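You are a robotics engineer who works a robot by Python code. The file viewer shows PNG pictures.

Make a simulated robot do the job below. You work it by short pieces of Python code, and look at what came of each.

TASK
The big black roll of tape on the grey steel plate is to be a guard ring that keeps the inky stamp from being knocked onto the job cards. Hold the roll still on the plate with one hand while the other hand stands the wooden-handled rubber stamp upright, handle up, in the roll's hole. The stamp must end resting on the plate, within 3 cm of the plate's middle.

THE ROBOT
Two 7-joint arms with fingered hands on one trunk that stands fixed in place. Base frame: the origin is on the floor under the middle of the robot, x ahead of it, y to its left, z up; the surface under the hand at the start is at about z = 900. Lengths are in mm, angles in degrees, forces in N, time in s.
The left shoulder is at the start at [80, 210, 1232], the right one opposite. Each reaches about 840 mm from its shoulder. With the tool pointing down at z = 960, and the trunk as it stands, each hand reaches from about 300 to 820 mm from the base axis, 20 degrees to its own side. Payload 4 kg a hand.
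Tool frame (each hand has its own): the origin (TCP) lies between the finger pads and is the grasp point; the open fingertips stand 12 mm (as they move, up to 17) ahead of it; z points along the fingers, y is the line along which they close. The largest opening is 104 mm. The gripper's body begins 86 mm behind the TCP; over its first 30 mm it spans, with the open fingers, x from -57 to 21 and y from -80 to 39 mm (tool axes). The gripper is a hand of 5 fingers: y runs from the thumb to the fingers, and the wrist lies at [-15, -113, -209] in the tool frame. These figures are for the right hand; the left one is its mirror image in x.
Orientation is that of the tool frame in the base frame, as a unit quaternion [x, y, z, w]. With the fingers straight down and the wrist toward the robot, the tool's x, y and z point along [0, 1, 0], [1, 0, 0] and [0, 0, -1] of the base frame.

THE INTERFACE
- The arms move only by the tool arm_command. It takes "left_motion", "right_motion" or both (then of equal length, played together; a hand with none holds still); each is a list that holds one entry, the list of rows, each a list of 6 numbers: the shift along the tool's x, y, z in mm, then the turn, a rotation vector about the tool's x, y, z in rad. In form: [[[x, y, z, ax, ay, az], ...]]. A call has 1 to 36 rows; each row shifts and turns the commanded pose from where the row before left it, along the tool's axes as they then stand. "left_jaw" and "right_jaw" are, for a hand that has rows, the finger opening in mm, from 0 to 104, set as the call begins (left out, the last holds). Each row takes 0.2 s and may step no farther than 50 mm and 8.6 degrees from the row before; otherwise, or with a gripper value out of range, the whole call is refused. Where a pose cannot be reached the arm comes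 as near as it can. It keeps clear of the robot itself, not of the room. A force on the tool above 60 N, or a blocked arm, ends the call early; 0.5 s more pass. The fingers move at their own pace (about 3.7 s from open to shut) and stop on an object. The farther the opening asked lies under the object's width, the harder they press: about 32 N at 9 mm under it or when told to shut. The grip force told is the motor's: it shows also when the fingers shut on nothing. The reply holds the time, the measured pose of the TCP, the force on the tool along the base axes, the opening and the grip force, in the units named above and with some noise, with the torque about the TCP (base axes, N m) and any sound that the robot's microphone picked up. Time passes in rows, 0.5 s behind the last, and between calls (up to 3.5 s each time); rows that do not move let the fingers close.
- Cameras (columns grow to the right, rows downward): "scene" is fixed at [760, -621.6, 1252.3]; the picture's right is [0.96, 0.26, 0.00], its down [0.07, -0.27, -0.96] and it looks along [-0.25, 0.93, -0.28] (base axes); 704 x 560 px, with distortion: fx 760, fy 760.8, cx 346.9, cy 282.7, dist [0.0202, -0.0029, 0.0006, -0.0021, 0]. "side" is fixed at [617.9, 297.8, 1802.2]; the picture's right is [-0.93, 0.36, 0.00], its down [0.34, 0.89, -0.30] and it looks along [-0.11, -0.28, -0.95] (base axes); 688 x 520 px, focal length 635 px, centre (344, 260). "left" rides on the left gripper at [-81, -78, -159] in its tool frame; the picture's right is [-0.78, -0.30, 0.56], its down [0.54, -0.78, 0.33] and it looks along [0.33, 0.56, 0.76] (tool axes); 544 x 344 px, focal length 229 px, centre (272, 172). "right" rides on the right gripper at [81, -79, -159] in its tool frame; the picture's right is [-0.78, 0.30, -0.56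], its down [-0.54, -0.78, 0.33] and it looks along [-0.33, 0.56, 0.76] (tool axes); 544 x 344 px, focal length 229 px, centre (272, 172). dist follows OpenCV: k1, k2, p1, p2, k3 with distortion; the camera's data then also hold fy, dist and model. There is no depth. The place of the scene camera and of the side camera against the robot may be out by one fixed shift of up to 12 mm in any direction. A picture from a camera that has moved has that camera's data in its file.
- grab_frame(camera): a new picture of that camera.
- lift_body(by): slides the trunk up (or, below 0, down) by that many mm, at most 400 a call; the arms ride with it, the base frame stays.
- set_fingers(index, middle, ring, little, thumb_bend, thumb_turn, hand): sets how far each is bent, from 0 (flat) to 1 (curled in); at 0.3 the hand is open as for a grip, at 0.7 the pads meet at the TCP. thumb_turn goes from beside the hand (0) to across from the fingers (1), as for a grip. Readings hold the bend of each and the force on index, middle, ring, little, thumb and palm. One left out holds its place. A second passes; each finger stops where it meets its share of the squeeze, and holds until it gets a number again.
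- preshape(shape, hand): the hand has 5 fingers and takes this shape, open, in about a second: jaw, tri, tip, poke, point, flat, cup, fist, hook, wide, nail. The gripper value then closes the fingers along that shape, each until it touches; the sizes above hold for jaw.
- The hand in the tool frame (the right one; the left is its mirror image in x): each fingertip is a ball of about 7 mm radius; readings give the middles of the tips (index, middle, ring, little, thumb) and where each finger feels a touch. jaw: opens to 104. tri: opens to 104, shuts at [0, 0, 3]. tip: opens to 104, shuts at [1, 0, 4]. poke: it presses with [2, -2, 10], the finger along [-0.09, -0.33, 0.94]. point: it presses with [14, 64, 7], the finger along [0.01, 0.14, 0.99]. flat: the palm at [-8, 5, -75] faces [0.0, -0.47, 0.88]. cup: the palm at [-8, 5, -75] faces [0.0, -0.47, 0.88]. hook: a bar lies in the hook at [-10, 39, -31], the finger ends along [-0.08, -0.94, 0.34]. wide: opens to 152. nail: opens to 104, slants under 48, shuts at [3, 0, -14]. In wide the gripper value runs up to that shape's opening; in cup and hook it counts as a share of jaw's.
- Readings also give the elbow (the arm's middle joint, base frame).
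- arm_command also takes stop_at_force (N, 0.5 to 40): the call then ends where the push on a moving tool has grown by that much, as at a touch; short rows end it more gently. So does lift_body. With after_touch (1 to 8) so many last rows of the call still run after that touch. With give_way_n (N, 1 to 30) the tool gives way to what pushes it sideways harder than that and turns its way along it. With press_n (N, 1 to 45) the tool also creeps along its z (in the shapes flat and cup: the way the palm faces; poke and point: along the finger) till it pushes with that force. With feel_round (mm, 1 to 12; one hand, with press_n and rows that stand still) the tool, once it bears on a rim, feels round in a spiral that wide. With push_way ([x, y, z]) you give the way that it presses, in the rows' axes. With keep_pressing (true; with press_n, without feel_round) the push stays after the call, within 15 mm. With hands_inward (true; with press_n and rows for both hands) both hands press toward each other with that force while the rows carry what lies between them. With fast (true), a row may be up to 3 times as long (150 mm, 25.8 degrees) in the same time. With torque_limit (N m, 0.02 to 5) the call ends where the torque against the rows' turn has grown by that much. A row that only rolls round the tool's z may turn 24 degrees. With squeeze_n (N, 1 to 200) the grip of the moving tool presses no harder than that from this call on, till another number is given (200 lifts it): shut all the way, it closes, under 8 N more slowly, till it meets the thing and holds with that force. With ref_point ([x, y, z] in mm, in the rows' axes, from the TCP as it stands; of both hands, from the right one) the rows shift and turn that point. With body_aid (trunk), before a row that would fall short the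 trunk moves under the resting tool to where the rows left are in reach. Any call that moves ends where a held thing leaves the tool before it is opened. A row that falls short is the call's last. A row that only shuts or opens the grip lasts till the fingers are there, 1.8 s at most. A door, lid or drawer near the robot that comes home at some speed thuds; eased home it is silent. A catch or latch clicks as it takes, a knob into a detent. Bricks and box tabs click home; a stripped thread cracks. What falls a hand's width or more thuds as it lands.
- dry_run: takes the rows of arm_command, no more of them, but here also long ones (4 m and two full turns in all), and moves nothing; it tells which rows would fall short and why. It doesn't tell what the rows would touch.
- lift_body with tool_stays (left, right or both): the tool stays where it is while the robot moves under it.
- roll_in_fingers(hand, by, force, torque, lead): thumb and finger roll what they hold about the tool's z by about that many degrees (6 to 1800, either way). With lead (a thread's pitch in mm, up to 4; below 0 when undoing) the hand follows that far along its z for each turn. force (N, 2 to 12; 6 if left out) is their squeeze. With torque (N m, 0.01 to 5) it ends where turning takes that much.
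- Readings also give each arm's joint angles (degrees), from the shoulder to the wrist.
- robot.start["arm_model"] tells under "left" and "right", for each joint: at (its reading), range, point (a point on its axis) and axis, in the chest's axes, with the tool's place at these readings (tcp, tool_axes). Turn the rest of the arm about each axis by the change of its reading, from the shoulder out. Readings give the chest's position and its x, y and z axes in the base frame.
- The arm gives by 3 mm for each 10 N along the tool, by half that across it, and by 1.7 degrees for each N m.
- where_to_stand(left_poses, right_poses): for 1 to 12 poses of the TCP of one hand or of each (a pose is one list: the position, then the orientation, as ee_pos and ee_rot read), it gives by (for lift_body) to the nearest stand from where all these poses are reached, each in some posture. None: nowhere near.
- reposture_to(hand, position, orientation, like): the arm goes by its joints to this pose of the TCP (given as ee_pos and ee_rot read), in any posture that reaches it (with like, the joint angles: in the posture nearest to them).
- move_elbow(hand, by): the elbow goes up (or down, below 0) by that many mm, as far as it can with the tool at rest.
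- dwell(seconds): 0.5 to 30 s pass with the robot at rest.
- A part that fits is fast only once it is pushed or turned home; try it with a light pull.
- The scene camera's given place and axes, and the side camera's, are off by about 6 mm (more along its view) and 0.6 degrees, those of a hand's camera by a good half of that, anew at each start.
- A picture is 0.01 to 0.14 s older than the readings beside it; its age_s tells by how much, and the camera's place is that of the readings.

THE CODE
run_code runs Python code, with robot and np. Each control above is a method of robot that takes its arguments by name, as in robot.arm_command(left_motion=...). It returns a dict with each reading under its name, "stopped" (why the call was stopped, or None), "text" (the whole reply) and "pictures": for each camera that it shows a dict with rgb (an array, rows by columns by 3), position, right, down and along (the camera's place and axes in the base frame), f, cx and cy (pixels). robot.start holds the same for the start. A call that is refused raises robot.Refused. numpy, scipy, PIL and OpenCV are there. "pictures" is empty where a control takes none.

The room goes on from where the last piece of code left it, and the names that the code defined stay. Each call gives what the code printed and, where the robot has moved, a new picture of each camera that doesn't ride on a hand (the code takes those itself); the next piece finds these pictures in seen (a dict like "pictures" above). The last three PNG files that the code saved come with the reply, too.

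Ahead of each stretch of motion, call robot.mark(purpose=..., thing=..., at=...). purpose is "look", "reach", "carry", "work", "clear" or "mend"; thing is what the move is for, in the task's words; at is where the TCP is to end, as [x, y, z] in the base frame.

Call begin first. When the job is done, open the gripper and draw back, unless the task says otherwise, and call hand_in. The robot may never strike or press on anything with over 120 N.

Request:
begin()

```text
The code runs in /workdir/runs/start0.
time_s: 0.0
left_ee_pos: [468.1, 329.5, 1222.4]
left_ee_rot: [0.707, 0.708, -0.002, 0.0]
left_force: [-0.2, -1.6, 0.1]
left_moment: [0.0, -0.01, 0.02]
left_finger_gap: 103.7
left_finger_force: 0.1
left_shape: jaw
left_bend: [0.3, 0.3, 0.3, 0.3, 0.3, 0.97]
left_finger forces: [0.0, 0.1, 0.0, 0.0, 0.1, 0.1]
left_fingertips: [[-6.1, 57.8, 2.7], [11.3, 59.1, 4.1], [27.4, 60.2, -0.9], [42.5, 56.2, -18.3], [0.5, -58.9, 2.0]]
left_joint angles: [55.2, 83.0, -32.2, 98.1, 65.0, -115.4, 21.6]
left_elbow: [239.6, 458.2, 1179.9]
right_ee_pos: [536.4, -140.4, 1134.1]
right_ee_rot: [0.707, 0.707, -0.001, -0.001]
right_force: [0.2, 0.0, -0.2]
right_moment: [-0.02, -0.03, -0.01]
right_finger_gap: 103.5
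right_finger_force: 0.1
right_shape: jaw
right_bend: [0.3, 0.3, 0.3, 0.3, 0.3, 0.97]
right_finger forces: [0.1, 0.0, 0.0, 0.1, 0.0, 0.0]
right_fingertips: [[6.0, 58.5, 2.7], [-11.4, 59.5, 4.2], [-27.5, 58.9, 0.2], [-43.9, 57.1, -18.5], [0.8, -57.7, 1.8]]
right_joint angles: [-27.7, 62.3, 23.7, 98.5, -29.2, -115.3, -13.9]
right_elbow: [305.2, -83.9, 1077.3]
trunk travel left (down, up): [-607.0, 233.0]
chest position: [2.6, 1.2, 1232.4]
chest axes: [[1.0, -0.0004, -0.0027], [0.0004, 1.0, -0.0012], [0.0027, 0.0012, 1.0]]
at 0 s; pictures: scene, side
```

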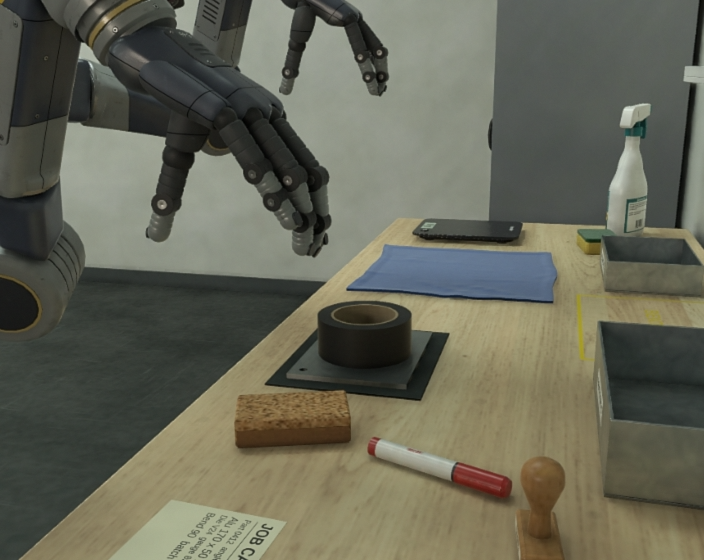

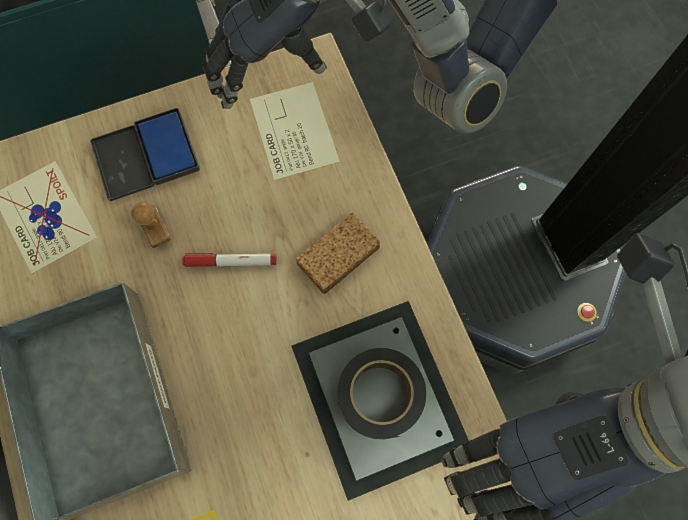

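```python
from PIL import Image
import cv2
print(robot.start.keys())
P=robot.start['pictures']
for k,v in P.items():
    print(k,{a:(b if a!='rgb' else b.shape) for a,b in v.items()})
print(robot.start['arm_model'])
def save(p,name,box=None,s=1):
    im=Image.fromarray(np.asarray(p['rgb']).astype(np.uint8))
    if box: im=im.crop(box)
    im=im.resize((int(im.width*s),int(im.height*s)),Image.BICUBIC)
    im.save(name)
save(P['scene'],'a.png',(220,270,704,560),3)
save(P['side'],'b.png',(80,170,480,520),3)
r=robot.grab_frame(camera='right')
print(r.keys())
```

```text
dict_keys(['stopped', 'text', 'time_s', 'left_ee_pos', 'left_ee_rot', 'left_force', 'left_moment', 'left_finger_gap', 'left_finger_force', 'left_shape', 'left_bend', 'left_finger forces', 'left_fingertips', 'left_joint angles', 'left_elbow', 'right_ee_pos', 'right_ee_rot', 'right_force', 'right_moment', 'right_finger_gap', 'right_finger_force', 'right_shape', 'right_bend', 'right_finger forces', 'right_fingertips', 'right_joint angles', 'right_elbow', 'trunk travel left (down, up)', 'chest position', 'chest axes', 'pictures', 'arm_model'])
scene {'position': array([ 760. , -621.6, 1252.3]), 'right': array([0.9644, 0.2646, 0.    ]), 'down': array([ 0.0742, -0.2704, -0.9599]), 'along': array([-0.254 ,  0.9257, -0.2804]), 'f': 760.0, 'cx': 346.9, 'cy': 282.7, 'fy': 760.8, 'dist': array([ 0.0202, -0.0029,  0.0006, -0.0021,  0.    ]), 'model': 'radial', 'age_s': 0.102, 'rgb': (560, 704, 3)}
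right {'position': array([ 458.3,  -60.3, 1291.6]), 'right': array([ 0.2957, -0.7757,  0.5575]), 'down': array([-0.7783, -0.534 , -0.3303]), 'along': array([ 0.554 , -0.3362, -0.7617]), 'f': 229.4, 'cx': 272.0, 'cy': 172.0, 'age_s': 0.108, 'rgb': (344, 544, 3)}
left {'position': array([ 389.9,  248.9, 1381.1]), 'right': array([-0.2973, -0.7755, -0.557 ]), 'down': array([-0.7773,  0.5353, -0.3306]), 'along': array([ 0.5546,  0.3347, -0.7619]), 'f': 229.4, 'cx': 272.0, 'cy': 172.0, 'age_s': 0.099, 'rgb': (344, 544, 3)}
side {'position': array([ 617.9,  297.8, 1802.2]), 'right': array([-0.9337,  0.358 ,  0.    ]), 'down': array([ 0.3415,  0.8908, -0.2998]), 'along': array([-0.1073, -0.28  , -0.954 ]), 'f': 634.6, 'cx': 344.0, 'cy': 260.0, 'age_s': 0.119, 'rgb': (520, 688, 3)}
{'left': {'at': [55.23, 83.02, -32.22, 98.14, 65.04, -115.42, 21.63], 'range': [[-107.0, 107.0], [-66.0, 124.0], [-147.0, 147.0], [2.0, 147.0], [-164.0, 164.0], [-115.0, 115.0], [-172.0, 172.0]], 'point': [[76.4, 208.5, 70.6], [76.6, 208.6, 0.6], [127.6, 281.9, -10.2], [236.7, 457.6, -52.0], [263.3, 410.0, 29.5], [346.8, 341.9, 202.8], [389.1, 342.0, 147.0]], 'axis': [[-0.0027, -0.0012, 1.0], [0.8214, -0.5703, 0.0016], [-0.5664, -0.8155, 0.119], [0.6594, -0.5351, -0.5281], [-0.4091, 0.3339, -0.8492], [-0.2936, -0.9293, -0.224], [-0.6048, -0.0009, 0.7964]], 'slides': [False, False, False, False, False, False, False], 'tcp': [461.0, 327.1, -6.1], 'tool_axes': [[0.0, 1.0, 0.0011], [1.0, 0.0, 0.0037], [0.0037, 0.0011, -1.0]]}, 'right': {'at': [-27.68, 62.32, 23.71, 98.48, -29.22, -115.33, -13.92], 'range': [[-107.0, 107.0], [-66.0, 124.0], [-147.0, 147.0], [2.0, 147.0], [-164.0, 164.0], [-115.0, 115.0], [-172.0, 172.0]], 'point': [[76.4, -211.5, 70.1], [76.6, -211.4, 0.1], [147.3, -174.4, -41.5], [301.1, -84.7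, -154.7], [326.0, -113.3, -64.3], [415.6, -157.9, 113.4], [458.0, -157.9, 57.7]], 'axis': [[0.0027, 0.0012, -1.0], [0.4645, -0.8856, 0.0002], [0.7855, 0.4119, -0.4619], [0.2609, -0.8972, -0.3564], [0.4392, -0.2185, 0.8714], [-0.192, -0.9704, -0.1466], [0.6054, 0.0005, -0.796]], 'slides': [False, False, False, False, False, False, False], 'tcp': [530.0, -142.8, -95.3], 'tool_axes': [[0.0006, 1.0, 0.001], [1.0, -0.0006, 0.0044], [0.0044, 0.001, -1.0]]}}
dict_keys(['stopped', 'text', 'taken', 'pictures'])
at 0 s; pictures: a.png, b.png
```

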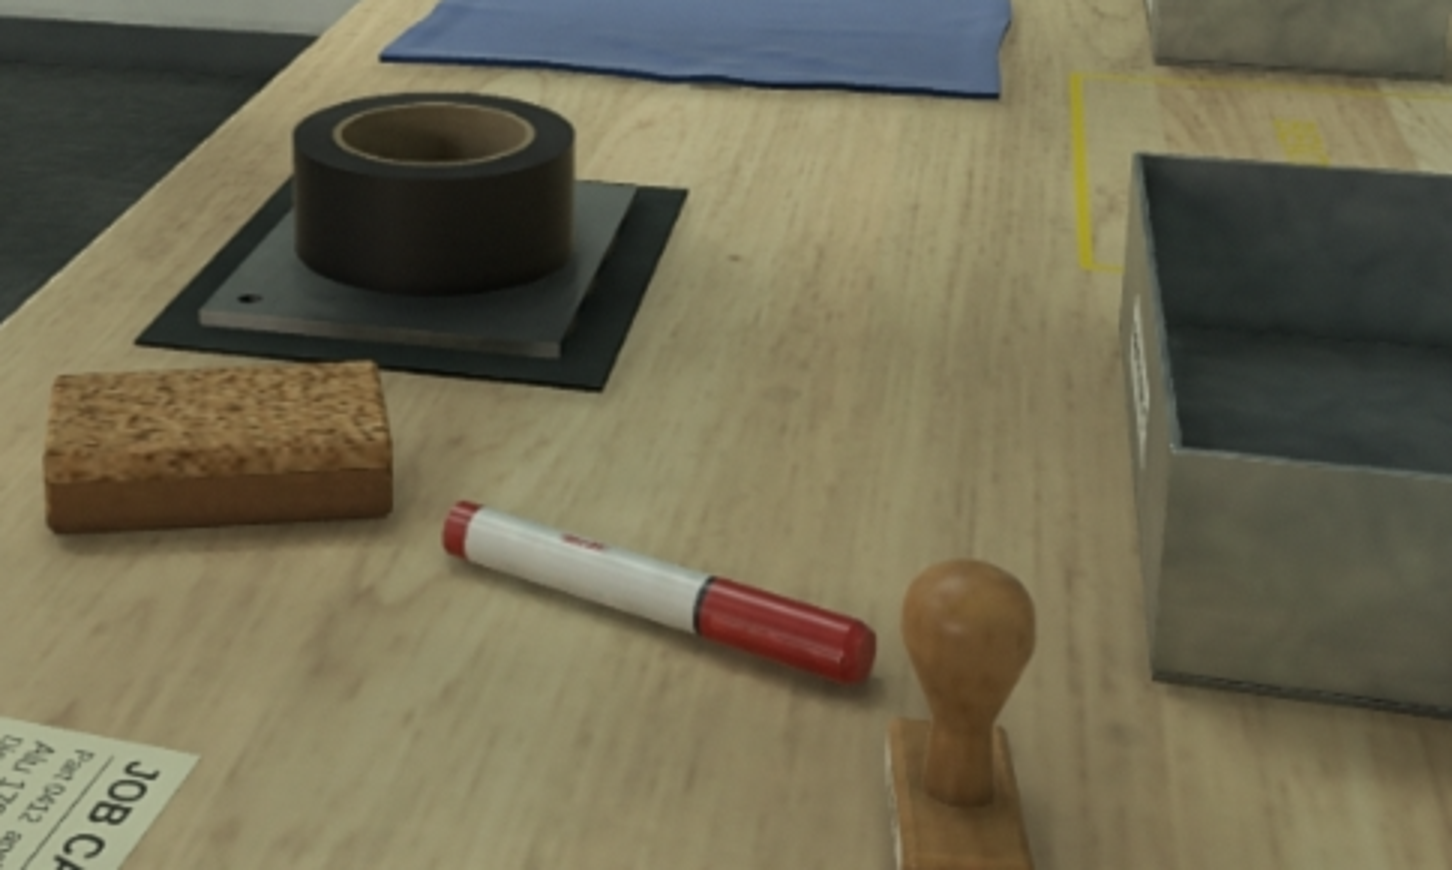

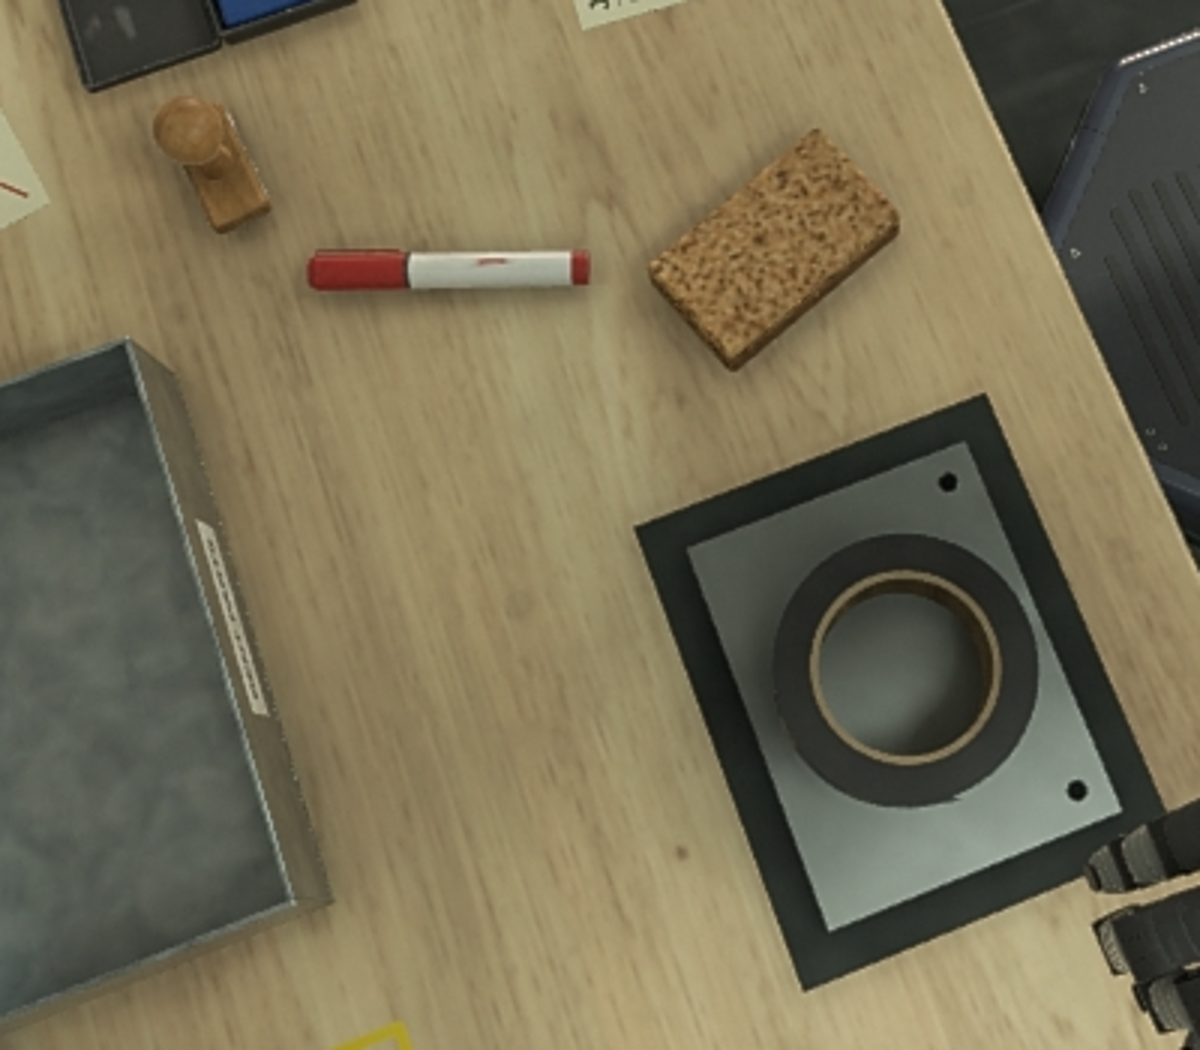

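```python
save(P['right'],'a.png',None,2.5)
save(P['left'],'b.png',None,2.5)
save(P['side'],'c.png',(115,185,195,265),12)
```

```text
at 0 s; pictures: a.png, b.png, c.png
```

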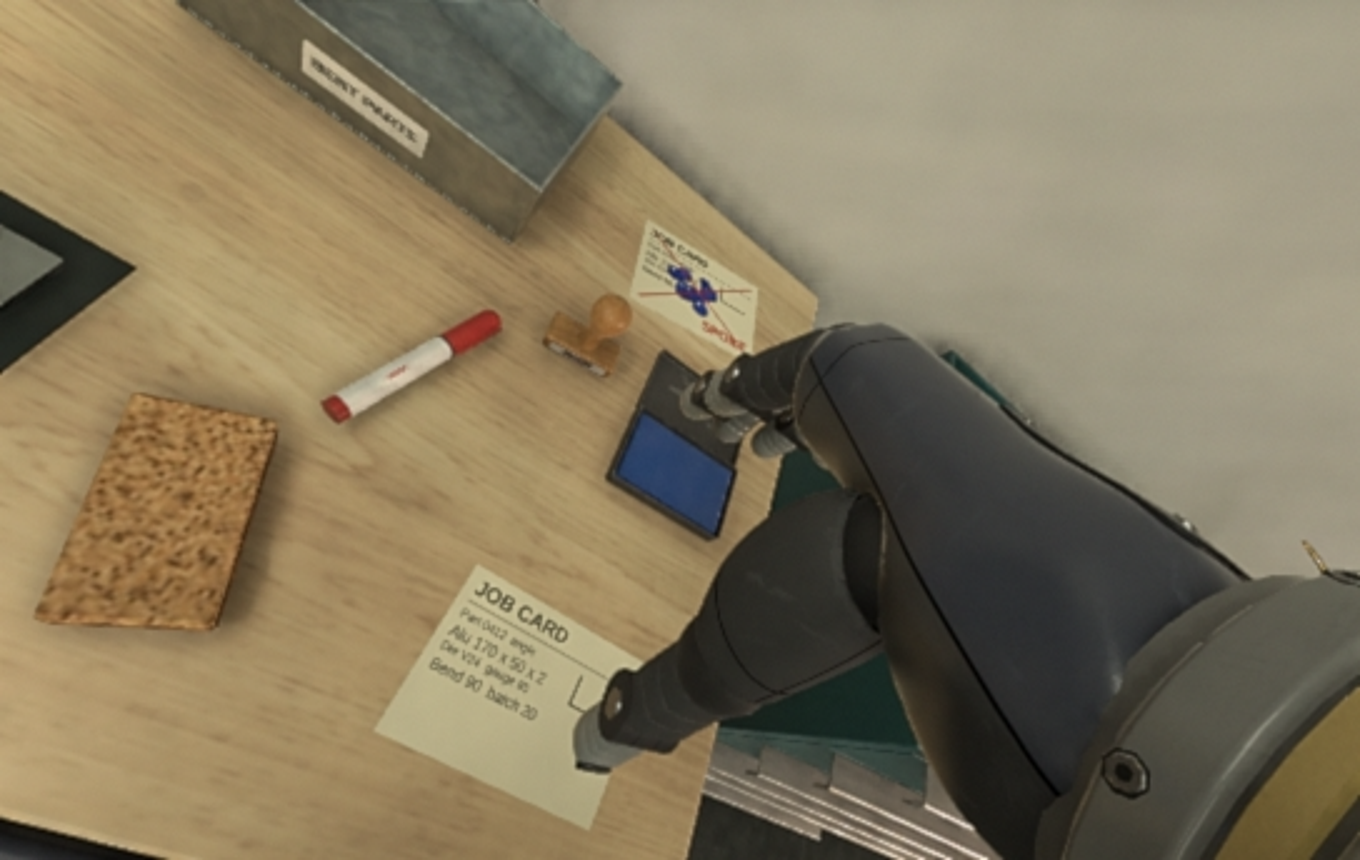

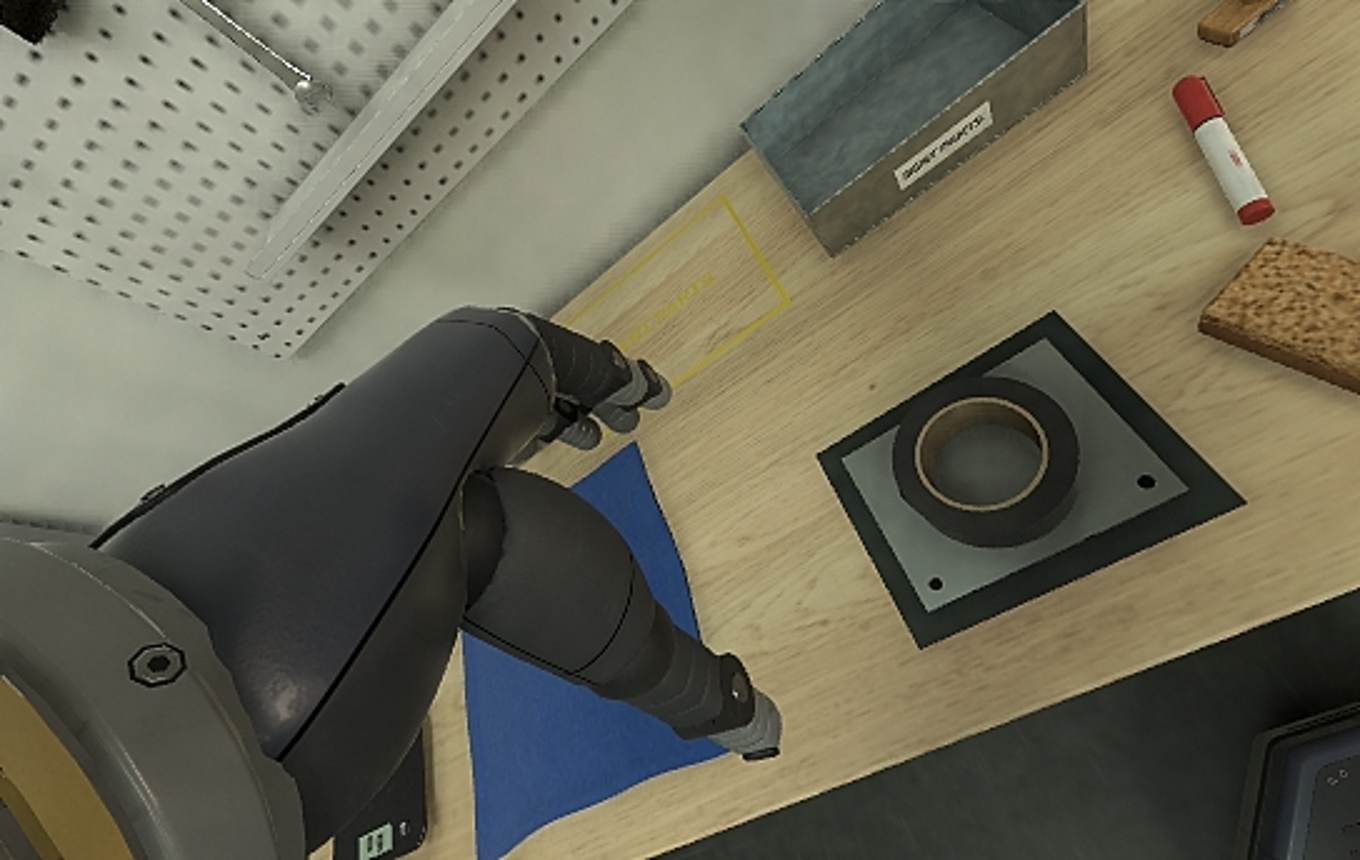

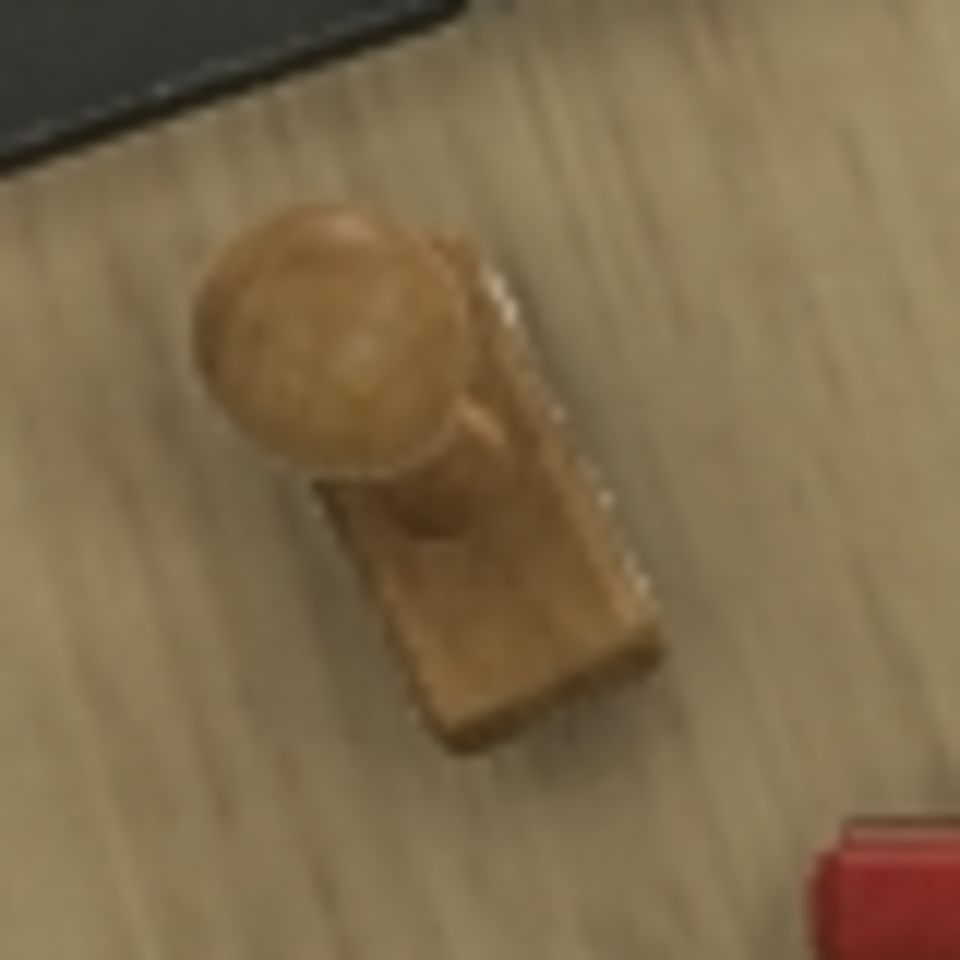

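```python
from scipy.spatial.transform import Rotation as Rot
from scipy.optimize import least_squares
def cam(p,d=None):
    R=np.array([p['right'],p['down'],p['along']],float)
    U,_,Vt=np.linalg.svd(R); R=U@Vt
    c=np.array(p['position'],float)
    if d is not None:
        c=c+R.T@d[:3]; R=Rot.from_rotvec(d[3:6]).as_matrix()@R
    return c,R
def proj(p,X,d=None):
    c,R=cam(p,d); q=(np.atleast_2d(X)-c)@R.T
    x=q[:,0]/q[:,2]; y=q[:,1]/q[:,2]
    if 'dist' in p:
        k1,k2,p1,p2,k3=p['dist']; r2=x*x+y*y; k=1+k1*r2+k2*r2**2+k3*r2**3
        x,y=x*k+2*p1*x*y+p2*(r2+2*x*x), y*k+p1*(r2+2*y*y)+2*p2*x*y
    return np.stack([p['f']*x+p['cx'],p.get('fy',p['f'])*y+p['cy']],1)
def ray(p,uv,d=None):
    c,R=cam(p,d)
    K=np.array([[p['f'],0,p['cx']],[0,p.get('fy',p['f']),p['cy']],[0,0,1]])
    xy=cv2.undistortPoints(np.array([[uv]],float),K,np.array(p.get('dist',np.zeros(5))))[0,0]
    v=R.T@np.array([xy[0],xy[1],1]); return c,v/np.linalg.norm(v)
def onz(p,uv,z,d=None):
    c,v=ray(p,uv,d); return c+v*(z-c[2])/v[2]
sd=lambda u,v:('side',(u/3+80,v/3+170)); sc=lambda u,v:('scene',(u/3+220,v/3+270))
lf=lambda u,v:('left',(u/2.5,v/2.5)); rt=lambda u,v:('right',(u/2.5,v/2.5))
obs={'matA':[sd(987,394),sc(135,343),lf(1247,502)],
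'matB':[sd(635,527),sc(603,388),lf(1054,310),rt(136,268)],
'matC':[sd(806,991),sc(689,189),lf(817,456)],
'pa':[sd(965,442),sc(200,311),lf(1188,489)],
'pb':[sd(688,548),sc(560,344),lf(1044,338),rt(63,260)],
'pc':[sd(831,930),sc(637,185),lf(842,459)],
'pd':[sd(1121,811),lf(929,611)],
'h1':[sd(948,482),sc(250,298),lf(1146,482)],
'h2':[sd(1077,790),lf(936,584)],
'roll':[sd(905,667),sc(434,132),lf(982,453)],
'knob':[('side',(333/12+115,338/12+185)),sc(968,618),rt(611,314)],
'binT':[sd(128,340),sc(1175,447),rt(540,190)],
'binB':[sd(175,375),sc(1153,680),rt(512,241),lf(1087,72)],
'binT2':[sd(294,903),sc(1137,153),lf(808,216)],
'card':[sd(583,29),sc(198,755),rt(478,565)],
}
names=list(obs); cams=['scene','side','left','right']
def tri(o,D=None,PP=None):
    PP=PP or P
    A=np.zeros((3,3));b=np.zeros(3)
    for k,uv in o:
        c,v=ray(PP[k],uv,None if D is None else D[k]); M=np.eye(3)-np.outer(v,v); A+=M;b+=M@c
    return np.linalg.solve(A,b)
X0=np.array([tri(obs[n]) for n in names])
for n,x in zip(names,X0): print(n,x.round(1),[ (k,(proj(P[k],x)[0]-uv).round(1)) for k,uv in obs[n]])
sig={'scene':(6,0.006),'side':(6,0.006),'left':(2.2,0.004),'right':(2.2,0.004)}
def res(z):
    D={k:z[6*i:6*i+6] for i,k in enumerate(cams)}; X=z[24:].reshape(-1,3); r=[]
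    for n,x in zip(names,X):
        for k,uv in obs[n]: r+=list((proj(P[k],x,D[k])[0]-uv)/0.5)
    for k in cams: r+=list(D[k][:3]/sig[k][0])+list(D[k][3:]/sig[k][1])
    return np.array(r)
s=least_squares(res,np.r_[np.zeros(24),X0.ravel()],x_scale='jac')
D={k:s.x[6*i:6*i+6] for i,k in enumerate(cams)}; X=dict(zip(names,s.x[24:].reshape(-1,3)))
print(s.cost)
for k in cams: print(k,D[k][:3].round(1),np.degrees(D[k][3:]).round(2))
for n in names: print(n,X[n].round(1),[ (k,(proj(P[k],X[n],D[k])[0]-uv).round(1)) for k,uv in obs[n]])
save(P['scene'],'a.png',(490,440,610,560),8)
save(P['right'],'b.png',(205,105,265,160),16)
save(P['scene'],'c.png',(120,0,420,280),4)
```

```text
matA [452.1 123.5 898.5] [('side', array([-1.8, -1. ])), ('scene', array([-5.7, -0.3])), ('left', array([-5.5, -0.7]))]
matB [630.4 123.5 897.4] [('side', array([ 0.7, -1.8])), ('scene', array([-7.4,  3.3])), ('left', array([-2.4,  1. ])), ('right', array([ 3.6, -5.3]))]
matC [632.8 346.  896.9] [('side', array([-2.2, -1.4])), ('scene', array([-4.1,  1.6])), ('left', array([-2.5, -0.5]))]
pa [471.9 143.2 905.2] [('side', array([-1.5, -0.9])), ('scene', array([-5.1,  0. ])), ('left', array([-4.6, -0.8]))]
pb [610.7 143.5 904.1] [('side', array([ 0.5, -1.5])), ('scene', array([-7.1,  2.9])), ('left', array([-2.1,  1. ])), ('right', array([ 4.1, -5.4]))]
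pc [613.  325.8 904.5] [('side', array([-2.1, -1.4])), ('scene', array([-3.6,  1.2])), ('left', array([-2.4, -0.3]))]
pd [468.6 325.6 891.4] [('side', array([-1.6, -1.7])), ('left', array([-1.1,  1.1]))]
h1 [486.9 158.5 905.8] [('side', array([-1.4, -0.9])), ('scene', array([-5.2,  0.3])), ('left', array([-4.4, -1. ]))]
h2 [483.7 310.1 893.3] [('side', array([-1.3, -1.6])), ('left', array([-1. ,  0.9]))]
roll [542.1 233.3 953.1] [('side', array([-1.4, -2.4])), ('scene', array([-4.7,  1.3])), ('left', array([-4.6, -0.8]))]
knob [ 763.2 -117.   960.3] [('side', array([ 1.7, -0.6])), ('scene', array([-6.3,  7.1])), ('right', array([ 1.3, -4.4]))]
binT [815.4 -24.3 967. ] [('side', array([ 1.6, -0.7])), ('scene', array([-4.8,  7.2])), ('right', array([ 1.3, -4.6]))]
binB [814.5 -27.1 898.6] [('side', array([ 1.5, -1.9])), ('scene', array([-6.2,  5.5])), ('right', array([ 1.2, -2.4])), ('left', array([-2.6,  0.3]))]
binT2 [816.5 232.7 968.3] [('side', array([-1.1, -2.9])), ('scene', array([-3. ,  2.5])), ('left', array([-2.6, -0.1]))]
card [ 568.  -128.6  898.8] [('side', array([ 1.5, -0.7])), ('scene', array([-8.2,  3.2])), ('right', array([ 0.8, -5.6]))]
20.10517253681546
scene [-6.6  4.9 -3.5] [-0.26  0.41 -0.18]
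side [ 2.5 -5.9  9.4] [-0.03 -0.07 -0.08]
left [-0.7  2.2 -0.7] [ 0.02 -0.11  0.07]
right [ 1.4 -3.2  0.8] [-0.07 -0.15 -0.16]
matA [445.6 119.7 897.9] [('side', array([-0.6, -0.2])), ('scene', array([-0.3, -0.1])), ('left', array([-0.3,  0.4]))]
matB [625.8 120.5 900.2] [('side', array([-0.1,  0.1])), ('scene', array([-0.3,  0.1])), ('left', array([0.1, 0.1])), ('right', array([ 0.2, -0.3]))]
matC [624.8 341.1 899.4] [('side', array([-0.2,  0.2])), ('scene', array([-0.2, -0. ])), ('left', array([ 0.1, -0.1]))]
pa [465.3 139.5 905. ] [('side', array([-0.1,  0.1])), ('scene', array([ 0.1, -0. ])), ('left', array([0.2, 0.2]))]
pb [606.1 140.4 906.9] [('side', array([-0.1,  0.4])), ('scene', array([-0.1, -0.1])), ('left', array([0.4, 0.1])), ('right', array([ 0.1, -0. ]))]
pc [605.  321.2 906.5] [('side', array([0. , 0.1])), ('scene', array([ 0.3, -0.1])), ('left', array([0.5, 0.3]))]
pd [464.9 320.9 905.7] [('side', array([0., 0.])), ('left', array([ 0., -0.]))]
h1 [480.3 154.8 905.8] [('side', array([-0. ,  0.2])), ('scene', array([-0., -0.])), ('left', array([ 0.2, -0.1]))]
h2 [479.8 305.8 906.8] [('side', array([0.2, 0.2])), ('left', array([ 0.3, -0.3]))]
roll [535.2 229.8 954.2] [('side', array([ 0.3, -0.7])), ('scene', array([0.1, 0.2])), ('left', array([-0.9, -0.1]))]
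knob [ 757.2 -119.5  962.8] [('side', array([0. , 0.1])), ('scene', array([-0.1,  0.1])), ('right', array([ 0.3, -0.3]))]
binT [808.2 -27.6 970.6] [('side', array([ 0.2, -0.2])), ('scene', array([-0.1,  0.2])), ('right', array([ 0.1, -0.7]))]
binB [808.4 -29.  900.8] [('side', array([0. , 0.1])), ('scene', array([ 0.2, -0.2])), ('right', array([-0.5,  1.1])), ('left', array([-0.3, -0.5]))]
binT2 [807.7 229.6 969.5] [('side', array([ 0.1, -0.2])), ('scene', array([ 0.1, -0. ])), ('left', array([-0.2,  0.1]))]
card [ 563.8 -131.8  899.7] [('side', array([ 0.1, -0.2])), ('scene', array([0.2, 0. ])), ('right', array([-0.1,  0.1]))]
at 0 s; pictures: a.png, b.png, c.png
```

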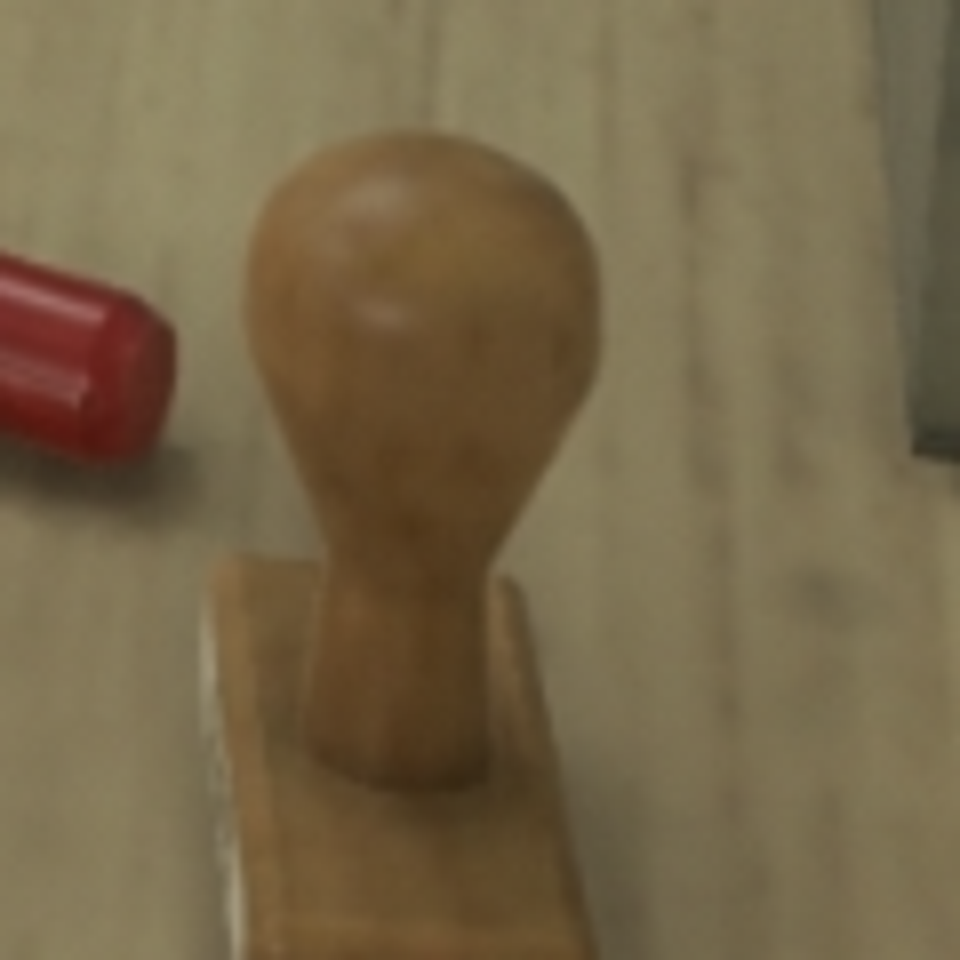

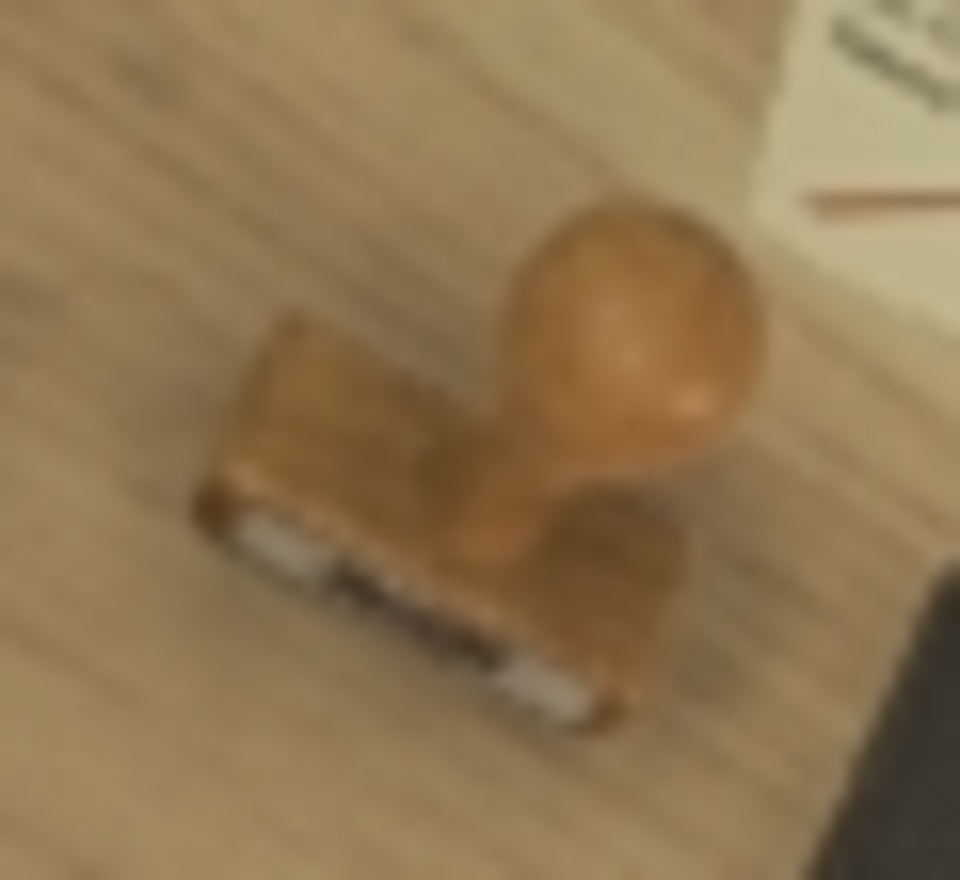

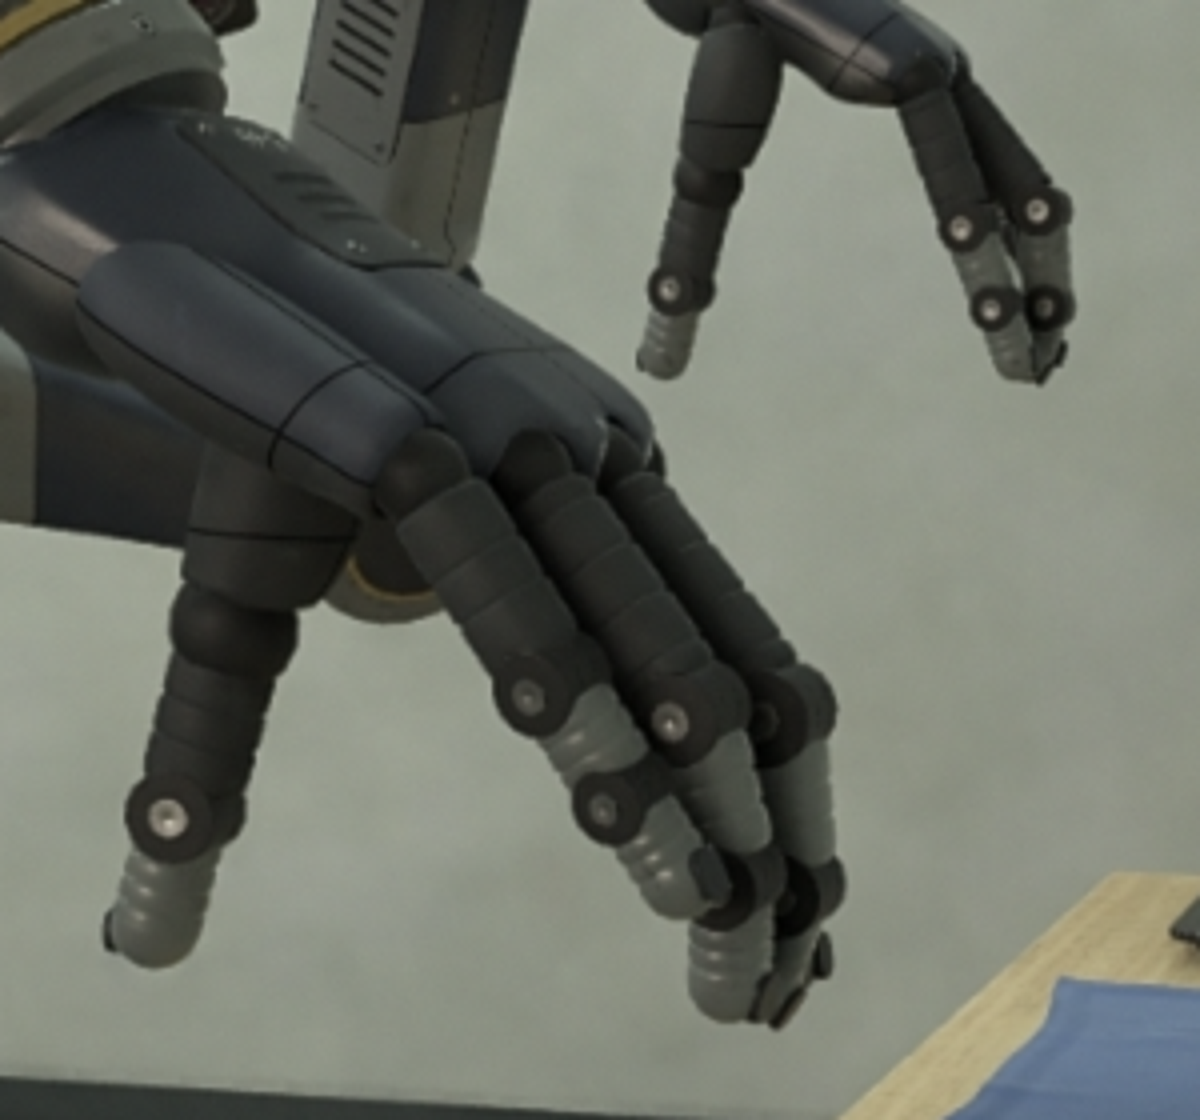

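```python
S=robot.start
def tips(r,h):
    return np.array(r[h+'_ee_pos'])+Rot.from_quat(r[h+'_ee_rot']).apply(np.array(r[h+'_fingertips']))
for h in ['left','right']:
    T=tips(S,h); print(h,T.round(1))
    print(' scene',((proj(P['scene'],T,D['scene'])-[120,0])*4).round(0))
    print(' side',((proj(P['side'],T,D['side']))).round(1))
    print(' own',((proj(P[h],T,D[h]))*2.5).round(0))
# roll
for nm,pts in [('outer',[(774,670),(1038,668),(905,533),(905,806)]),('inner',[(820,667),(992,667),(905,579),(905,756)])]:
    q=np.array([onz(P['side'],sd(*u)[1],954.5,D['side']) for u in pts]); print(nm,q.round(1),np.linalg.norm(q[0]-q[1]),np.linalg.norm(q[2]-q[3]),q.mean(0))
# stamp
c1=tri([('side',(652/12+115,625/12+185)),('scene',(222/8+490,555/8+440)),('right',(218/16+205,470/16+105))],D)
c2=tri([('side',(443/12+115,730/12+185)),('scene',(518/8+490,578/8+440)),('right',(295/16+205,312/16+105))],D)
c3=tri([('side',(462/12+115,232/12+185)),('scene',(265/8+490,925/8+440)),('right',(632/16+205,690/16+105))],D)
print(c1,c2,c3,np.linalg.norm(c1-c2),np.linalg.norm(c1-c3))
c,_=cam(P['scene'],D['scene']); dist=np.linalg.norm(X['knob']-c)
v1=ray(P['scene'],(245/8+490,300/8+440),D['scene'])[1]; v2=ray(P['scene'],(601/8+490,310/8+440),D['scene'])[1]
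print('knob dia',np.linalg.norm(v1-v2)*dist)
for z in range(950,985,5): print(z,((proj(P['scene'],[757.2,-119.5,z],D['scene'])-[490,440])*8).round(0))
save(P['side'],'a.png',(190,0,350,130),6)
save(P['side'],'b.png',(420,400,560,520),6)
```

```text
left [[ 525.9  323.5 1219.6]
 [ 527.2  340.9 1218.1]
 [ 528.3  357.  1223.1]
 [ 524.3  372.1 1240.4]
 [ 409.2  329.9 1220.6]]
 scene [[1026.  353.]
 [1043.  356.]
 [1057.  338.]
 [1056.  282.]
 [ 679.  347.]]
 side [[450.5 458.9]
 [457.1 479.3]
 [464.7 498.8]
 [480.7 516.7]
 [574.8 416.2]]
 own [[660. 393.]
 [628. 415.]
 [590. 431.]
 [534. 445.]
 [755. 712.]]
right [[ 594.9 -134.4 1131.2]
 [ 595.9 -151.8 1129.7]
 [ 595.3 -167.9 1133.7]
 [ 593.6 -184.3 1152.4]
 [ 478.7 -139.6 1132.5]]
 scene [[793. 958.]
 [767. 989.]
 [733. 987.]
 [686. 894.]
 [177. 922.]]
 side [[228.8 104.1]
 [223.7  93.1]
 [219.5  80.2]
 [213.7  59.4]
 [318.9  69.6]]
 own [[697. 403.]
 [728. 427.]
 [764. 446.]
 [826. 456.]
 [597. 729.]]
outer [[589.6 211.2 954.5]
 [482.3 251.7 954.5]
 [514.  176.3 954.5]
 [557.9 284.4 954.5]] 114.65630236568484 116.63709019219796 [535.93074368 230.88704304 954.5       ]
inner [[570.5 217.2 954.5]
 [500.7 244.1 954.5]
 [521.7 195.2 954.5]
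 [550.1 265.3 954.5]] 74.71137917968758 75.64913463321273 [535.74875338 230.42498695 954.5       ]
[739.77473253 -91.8715316  915.71003121] [767.40739014 -88.88562836 915.60853881] [ 747.2402625  -150.19940569  916.38281764] 27.793698667399656 58.8075477744396
knob dia 31.019410184448784
950 [[412. 415.]]
955 [[415. 366.]]
960 [[419. 316.]]
965 [[422. 267.]]
970 [[426. 217.]]
975 [[430. 167.]]
980 [[433. 116.]]
at 0 s; pictures: a.png, b.png
```

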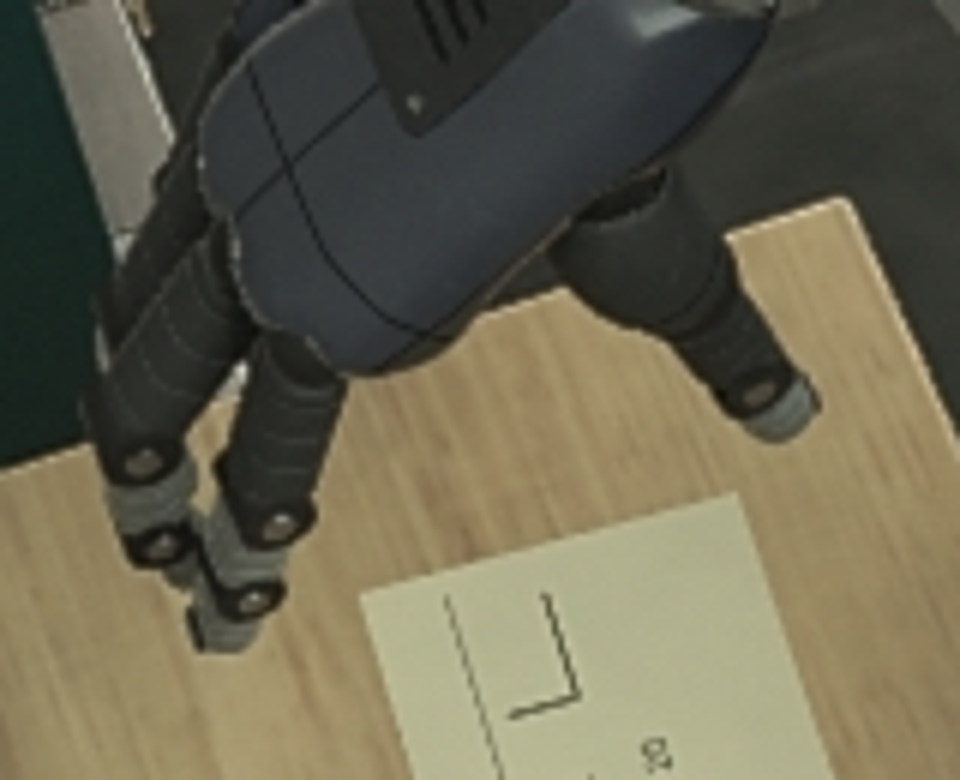

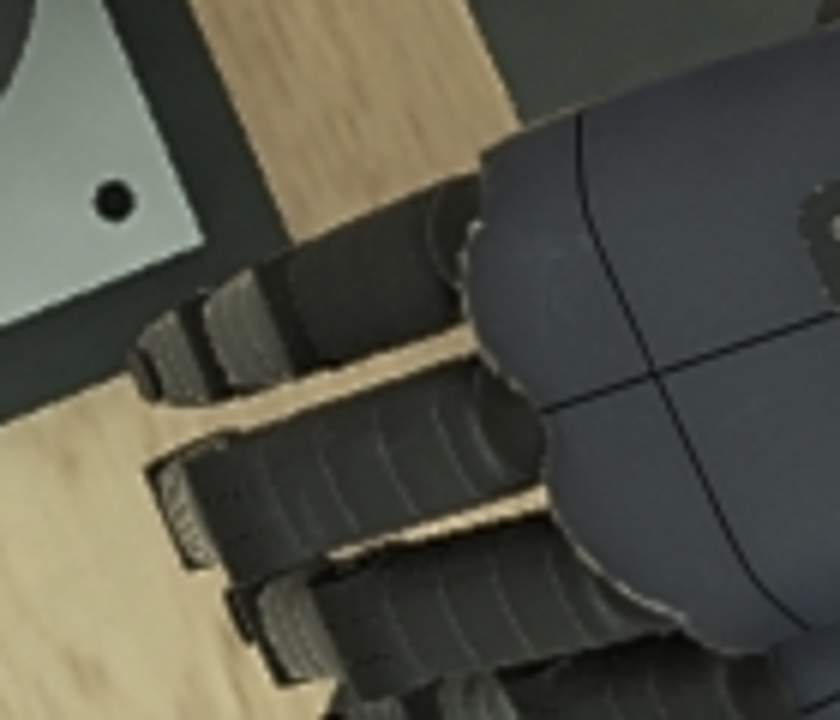

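```python
def T_of(r,h): return np.array(r[h+'_ee_pos'],float),Rot.from_quat(r[h+'_ee_rot'])
pR,RR=T_of(S,'right'); pL,RL=T_of(S,'left')
def on_toolx(p,uv,d,pos,R,x):
    c,v=ray(p,uv,d); c=R.inv().apply(c-pos); v=R.inv().apply(v); return c+v*(x-c[0])/v[0]
z4=lambda u,v:(u/4+120,v/4)
for n,uv,x in [('thIP',(167,818),-10),('thMCP',(235,635),0),('thbase',(285,480),0),('litMCP',(420,475),-45),('litPIP',(527,697),-55),('litDIP',(602,810),-52),('ringMCP',(535,470),-28),('ringPIP',(670,720),-38),('midPIP',(765,718),-20),('midDIP',(795,903),-19),('heel',(80,380),-45),('back',(440,280),-15)]:
    print(n,on_toolx(P['scene'],z4(*uv),D['scene'],pR,RR,x).round(0))
for n,uv,x in [('L thIP',(668,289),-10),('L idxPIP',(959,228),-20),('L idxDIP',(990,309),-16),('L idxMCP',(920,78),-13),('L midPIP',(1038,209),2),('L web',(780,62),-15),('L palm',(850,100),-15)]:
    print(n,on_toolx(P['scene'],z4(*uv),D['scene'],pL,RL,x).round(0))
z6=lambda u,v:('side',(u/6+190,v/6))
for n,o in [('idxPIP',[z6(282,522),rt(735,373)]),('idxDIP',[z6(254,599),rt(703,385)]),('thIP',[z6(762,390),rt(616,704)])]:
    print(n,RR.inv().apply(tri(o,D)-pR).round(0))
save(P['side'],'a.png',(180,0,560,160),4)
save(P['side'],'b.png',(420,210,688,520),4)
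save(P['scene'],'c.png',(0,0,400,350),3)
```

```text
thIP [-10. -52. -20.]
thMCP [  0. -42. -51.]
thbase [  0. -30. -78.]
litMCP [-45.  16. -82.]
litPIP [-55.  36. -50.]
litDIP [-52.  47. -33.]
ringMCP [-28.  28. -82.]
ringPIP [-38.  53. -45.]
midPIP [-20.  63. -43.]
midDIP [-19.  67. -13.]
heel [-45. -42. -96.]
back [ -15.    7. -111.]
L thIP [-10. -58. -16.]
L idxPIP [-20.  40. -34.]
L idxDIP [-16.  49. -11.]
L idxMCP [-13.  26. -78.]
L midPIP [  2.  59. -40.]
L web [-15. -18. -83.]
L palm [-15.   4. -72.]
idxPIP [ 15.  44. -38.]
idxDIP [ 13.  53. -14.]
thIP [  9. -53. -21.]
at 0 s; pictures: a.png, b.png, c.png
```

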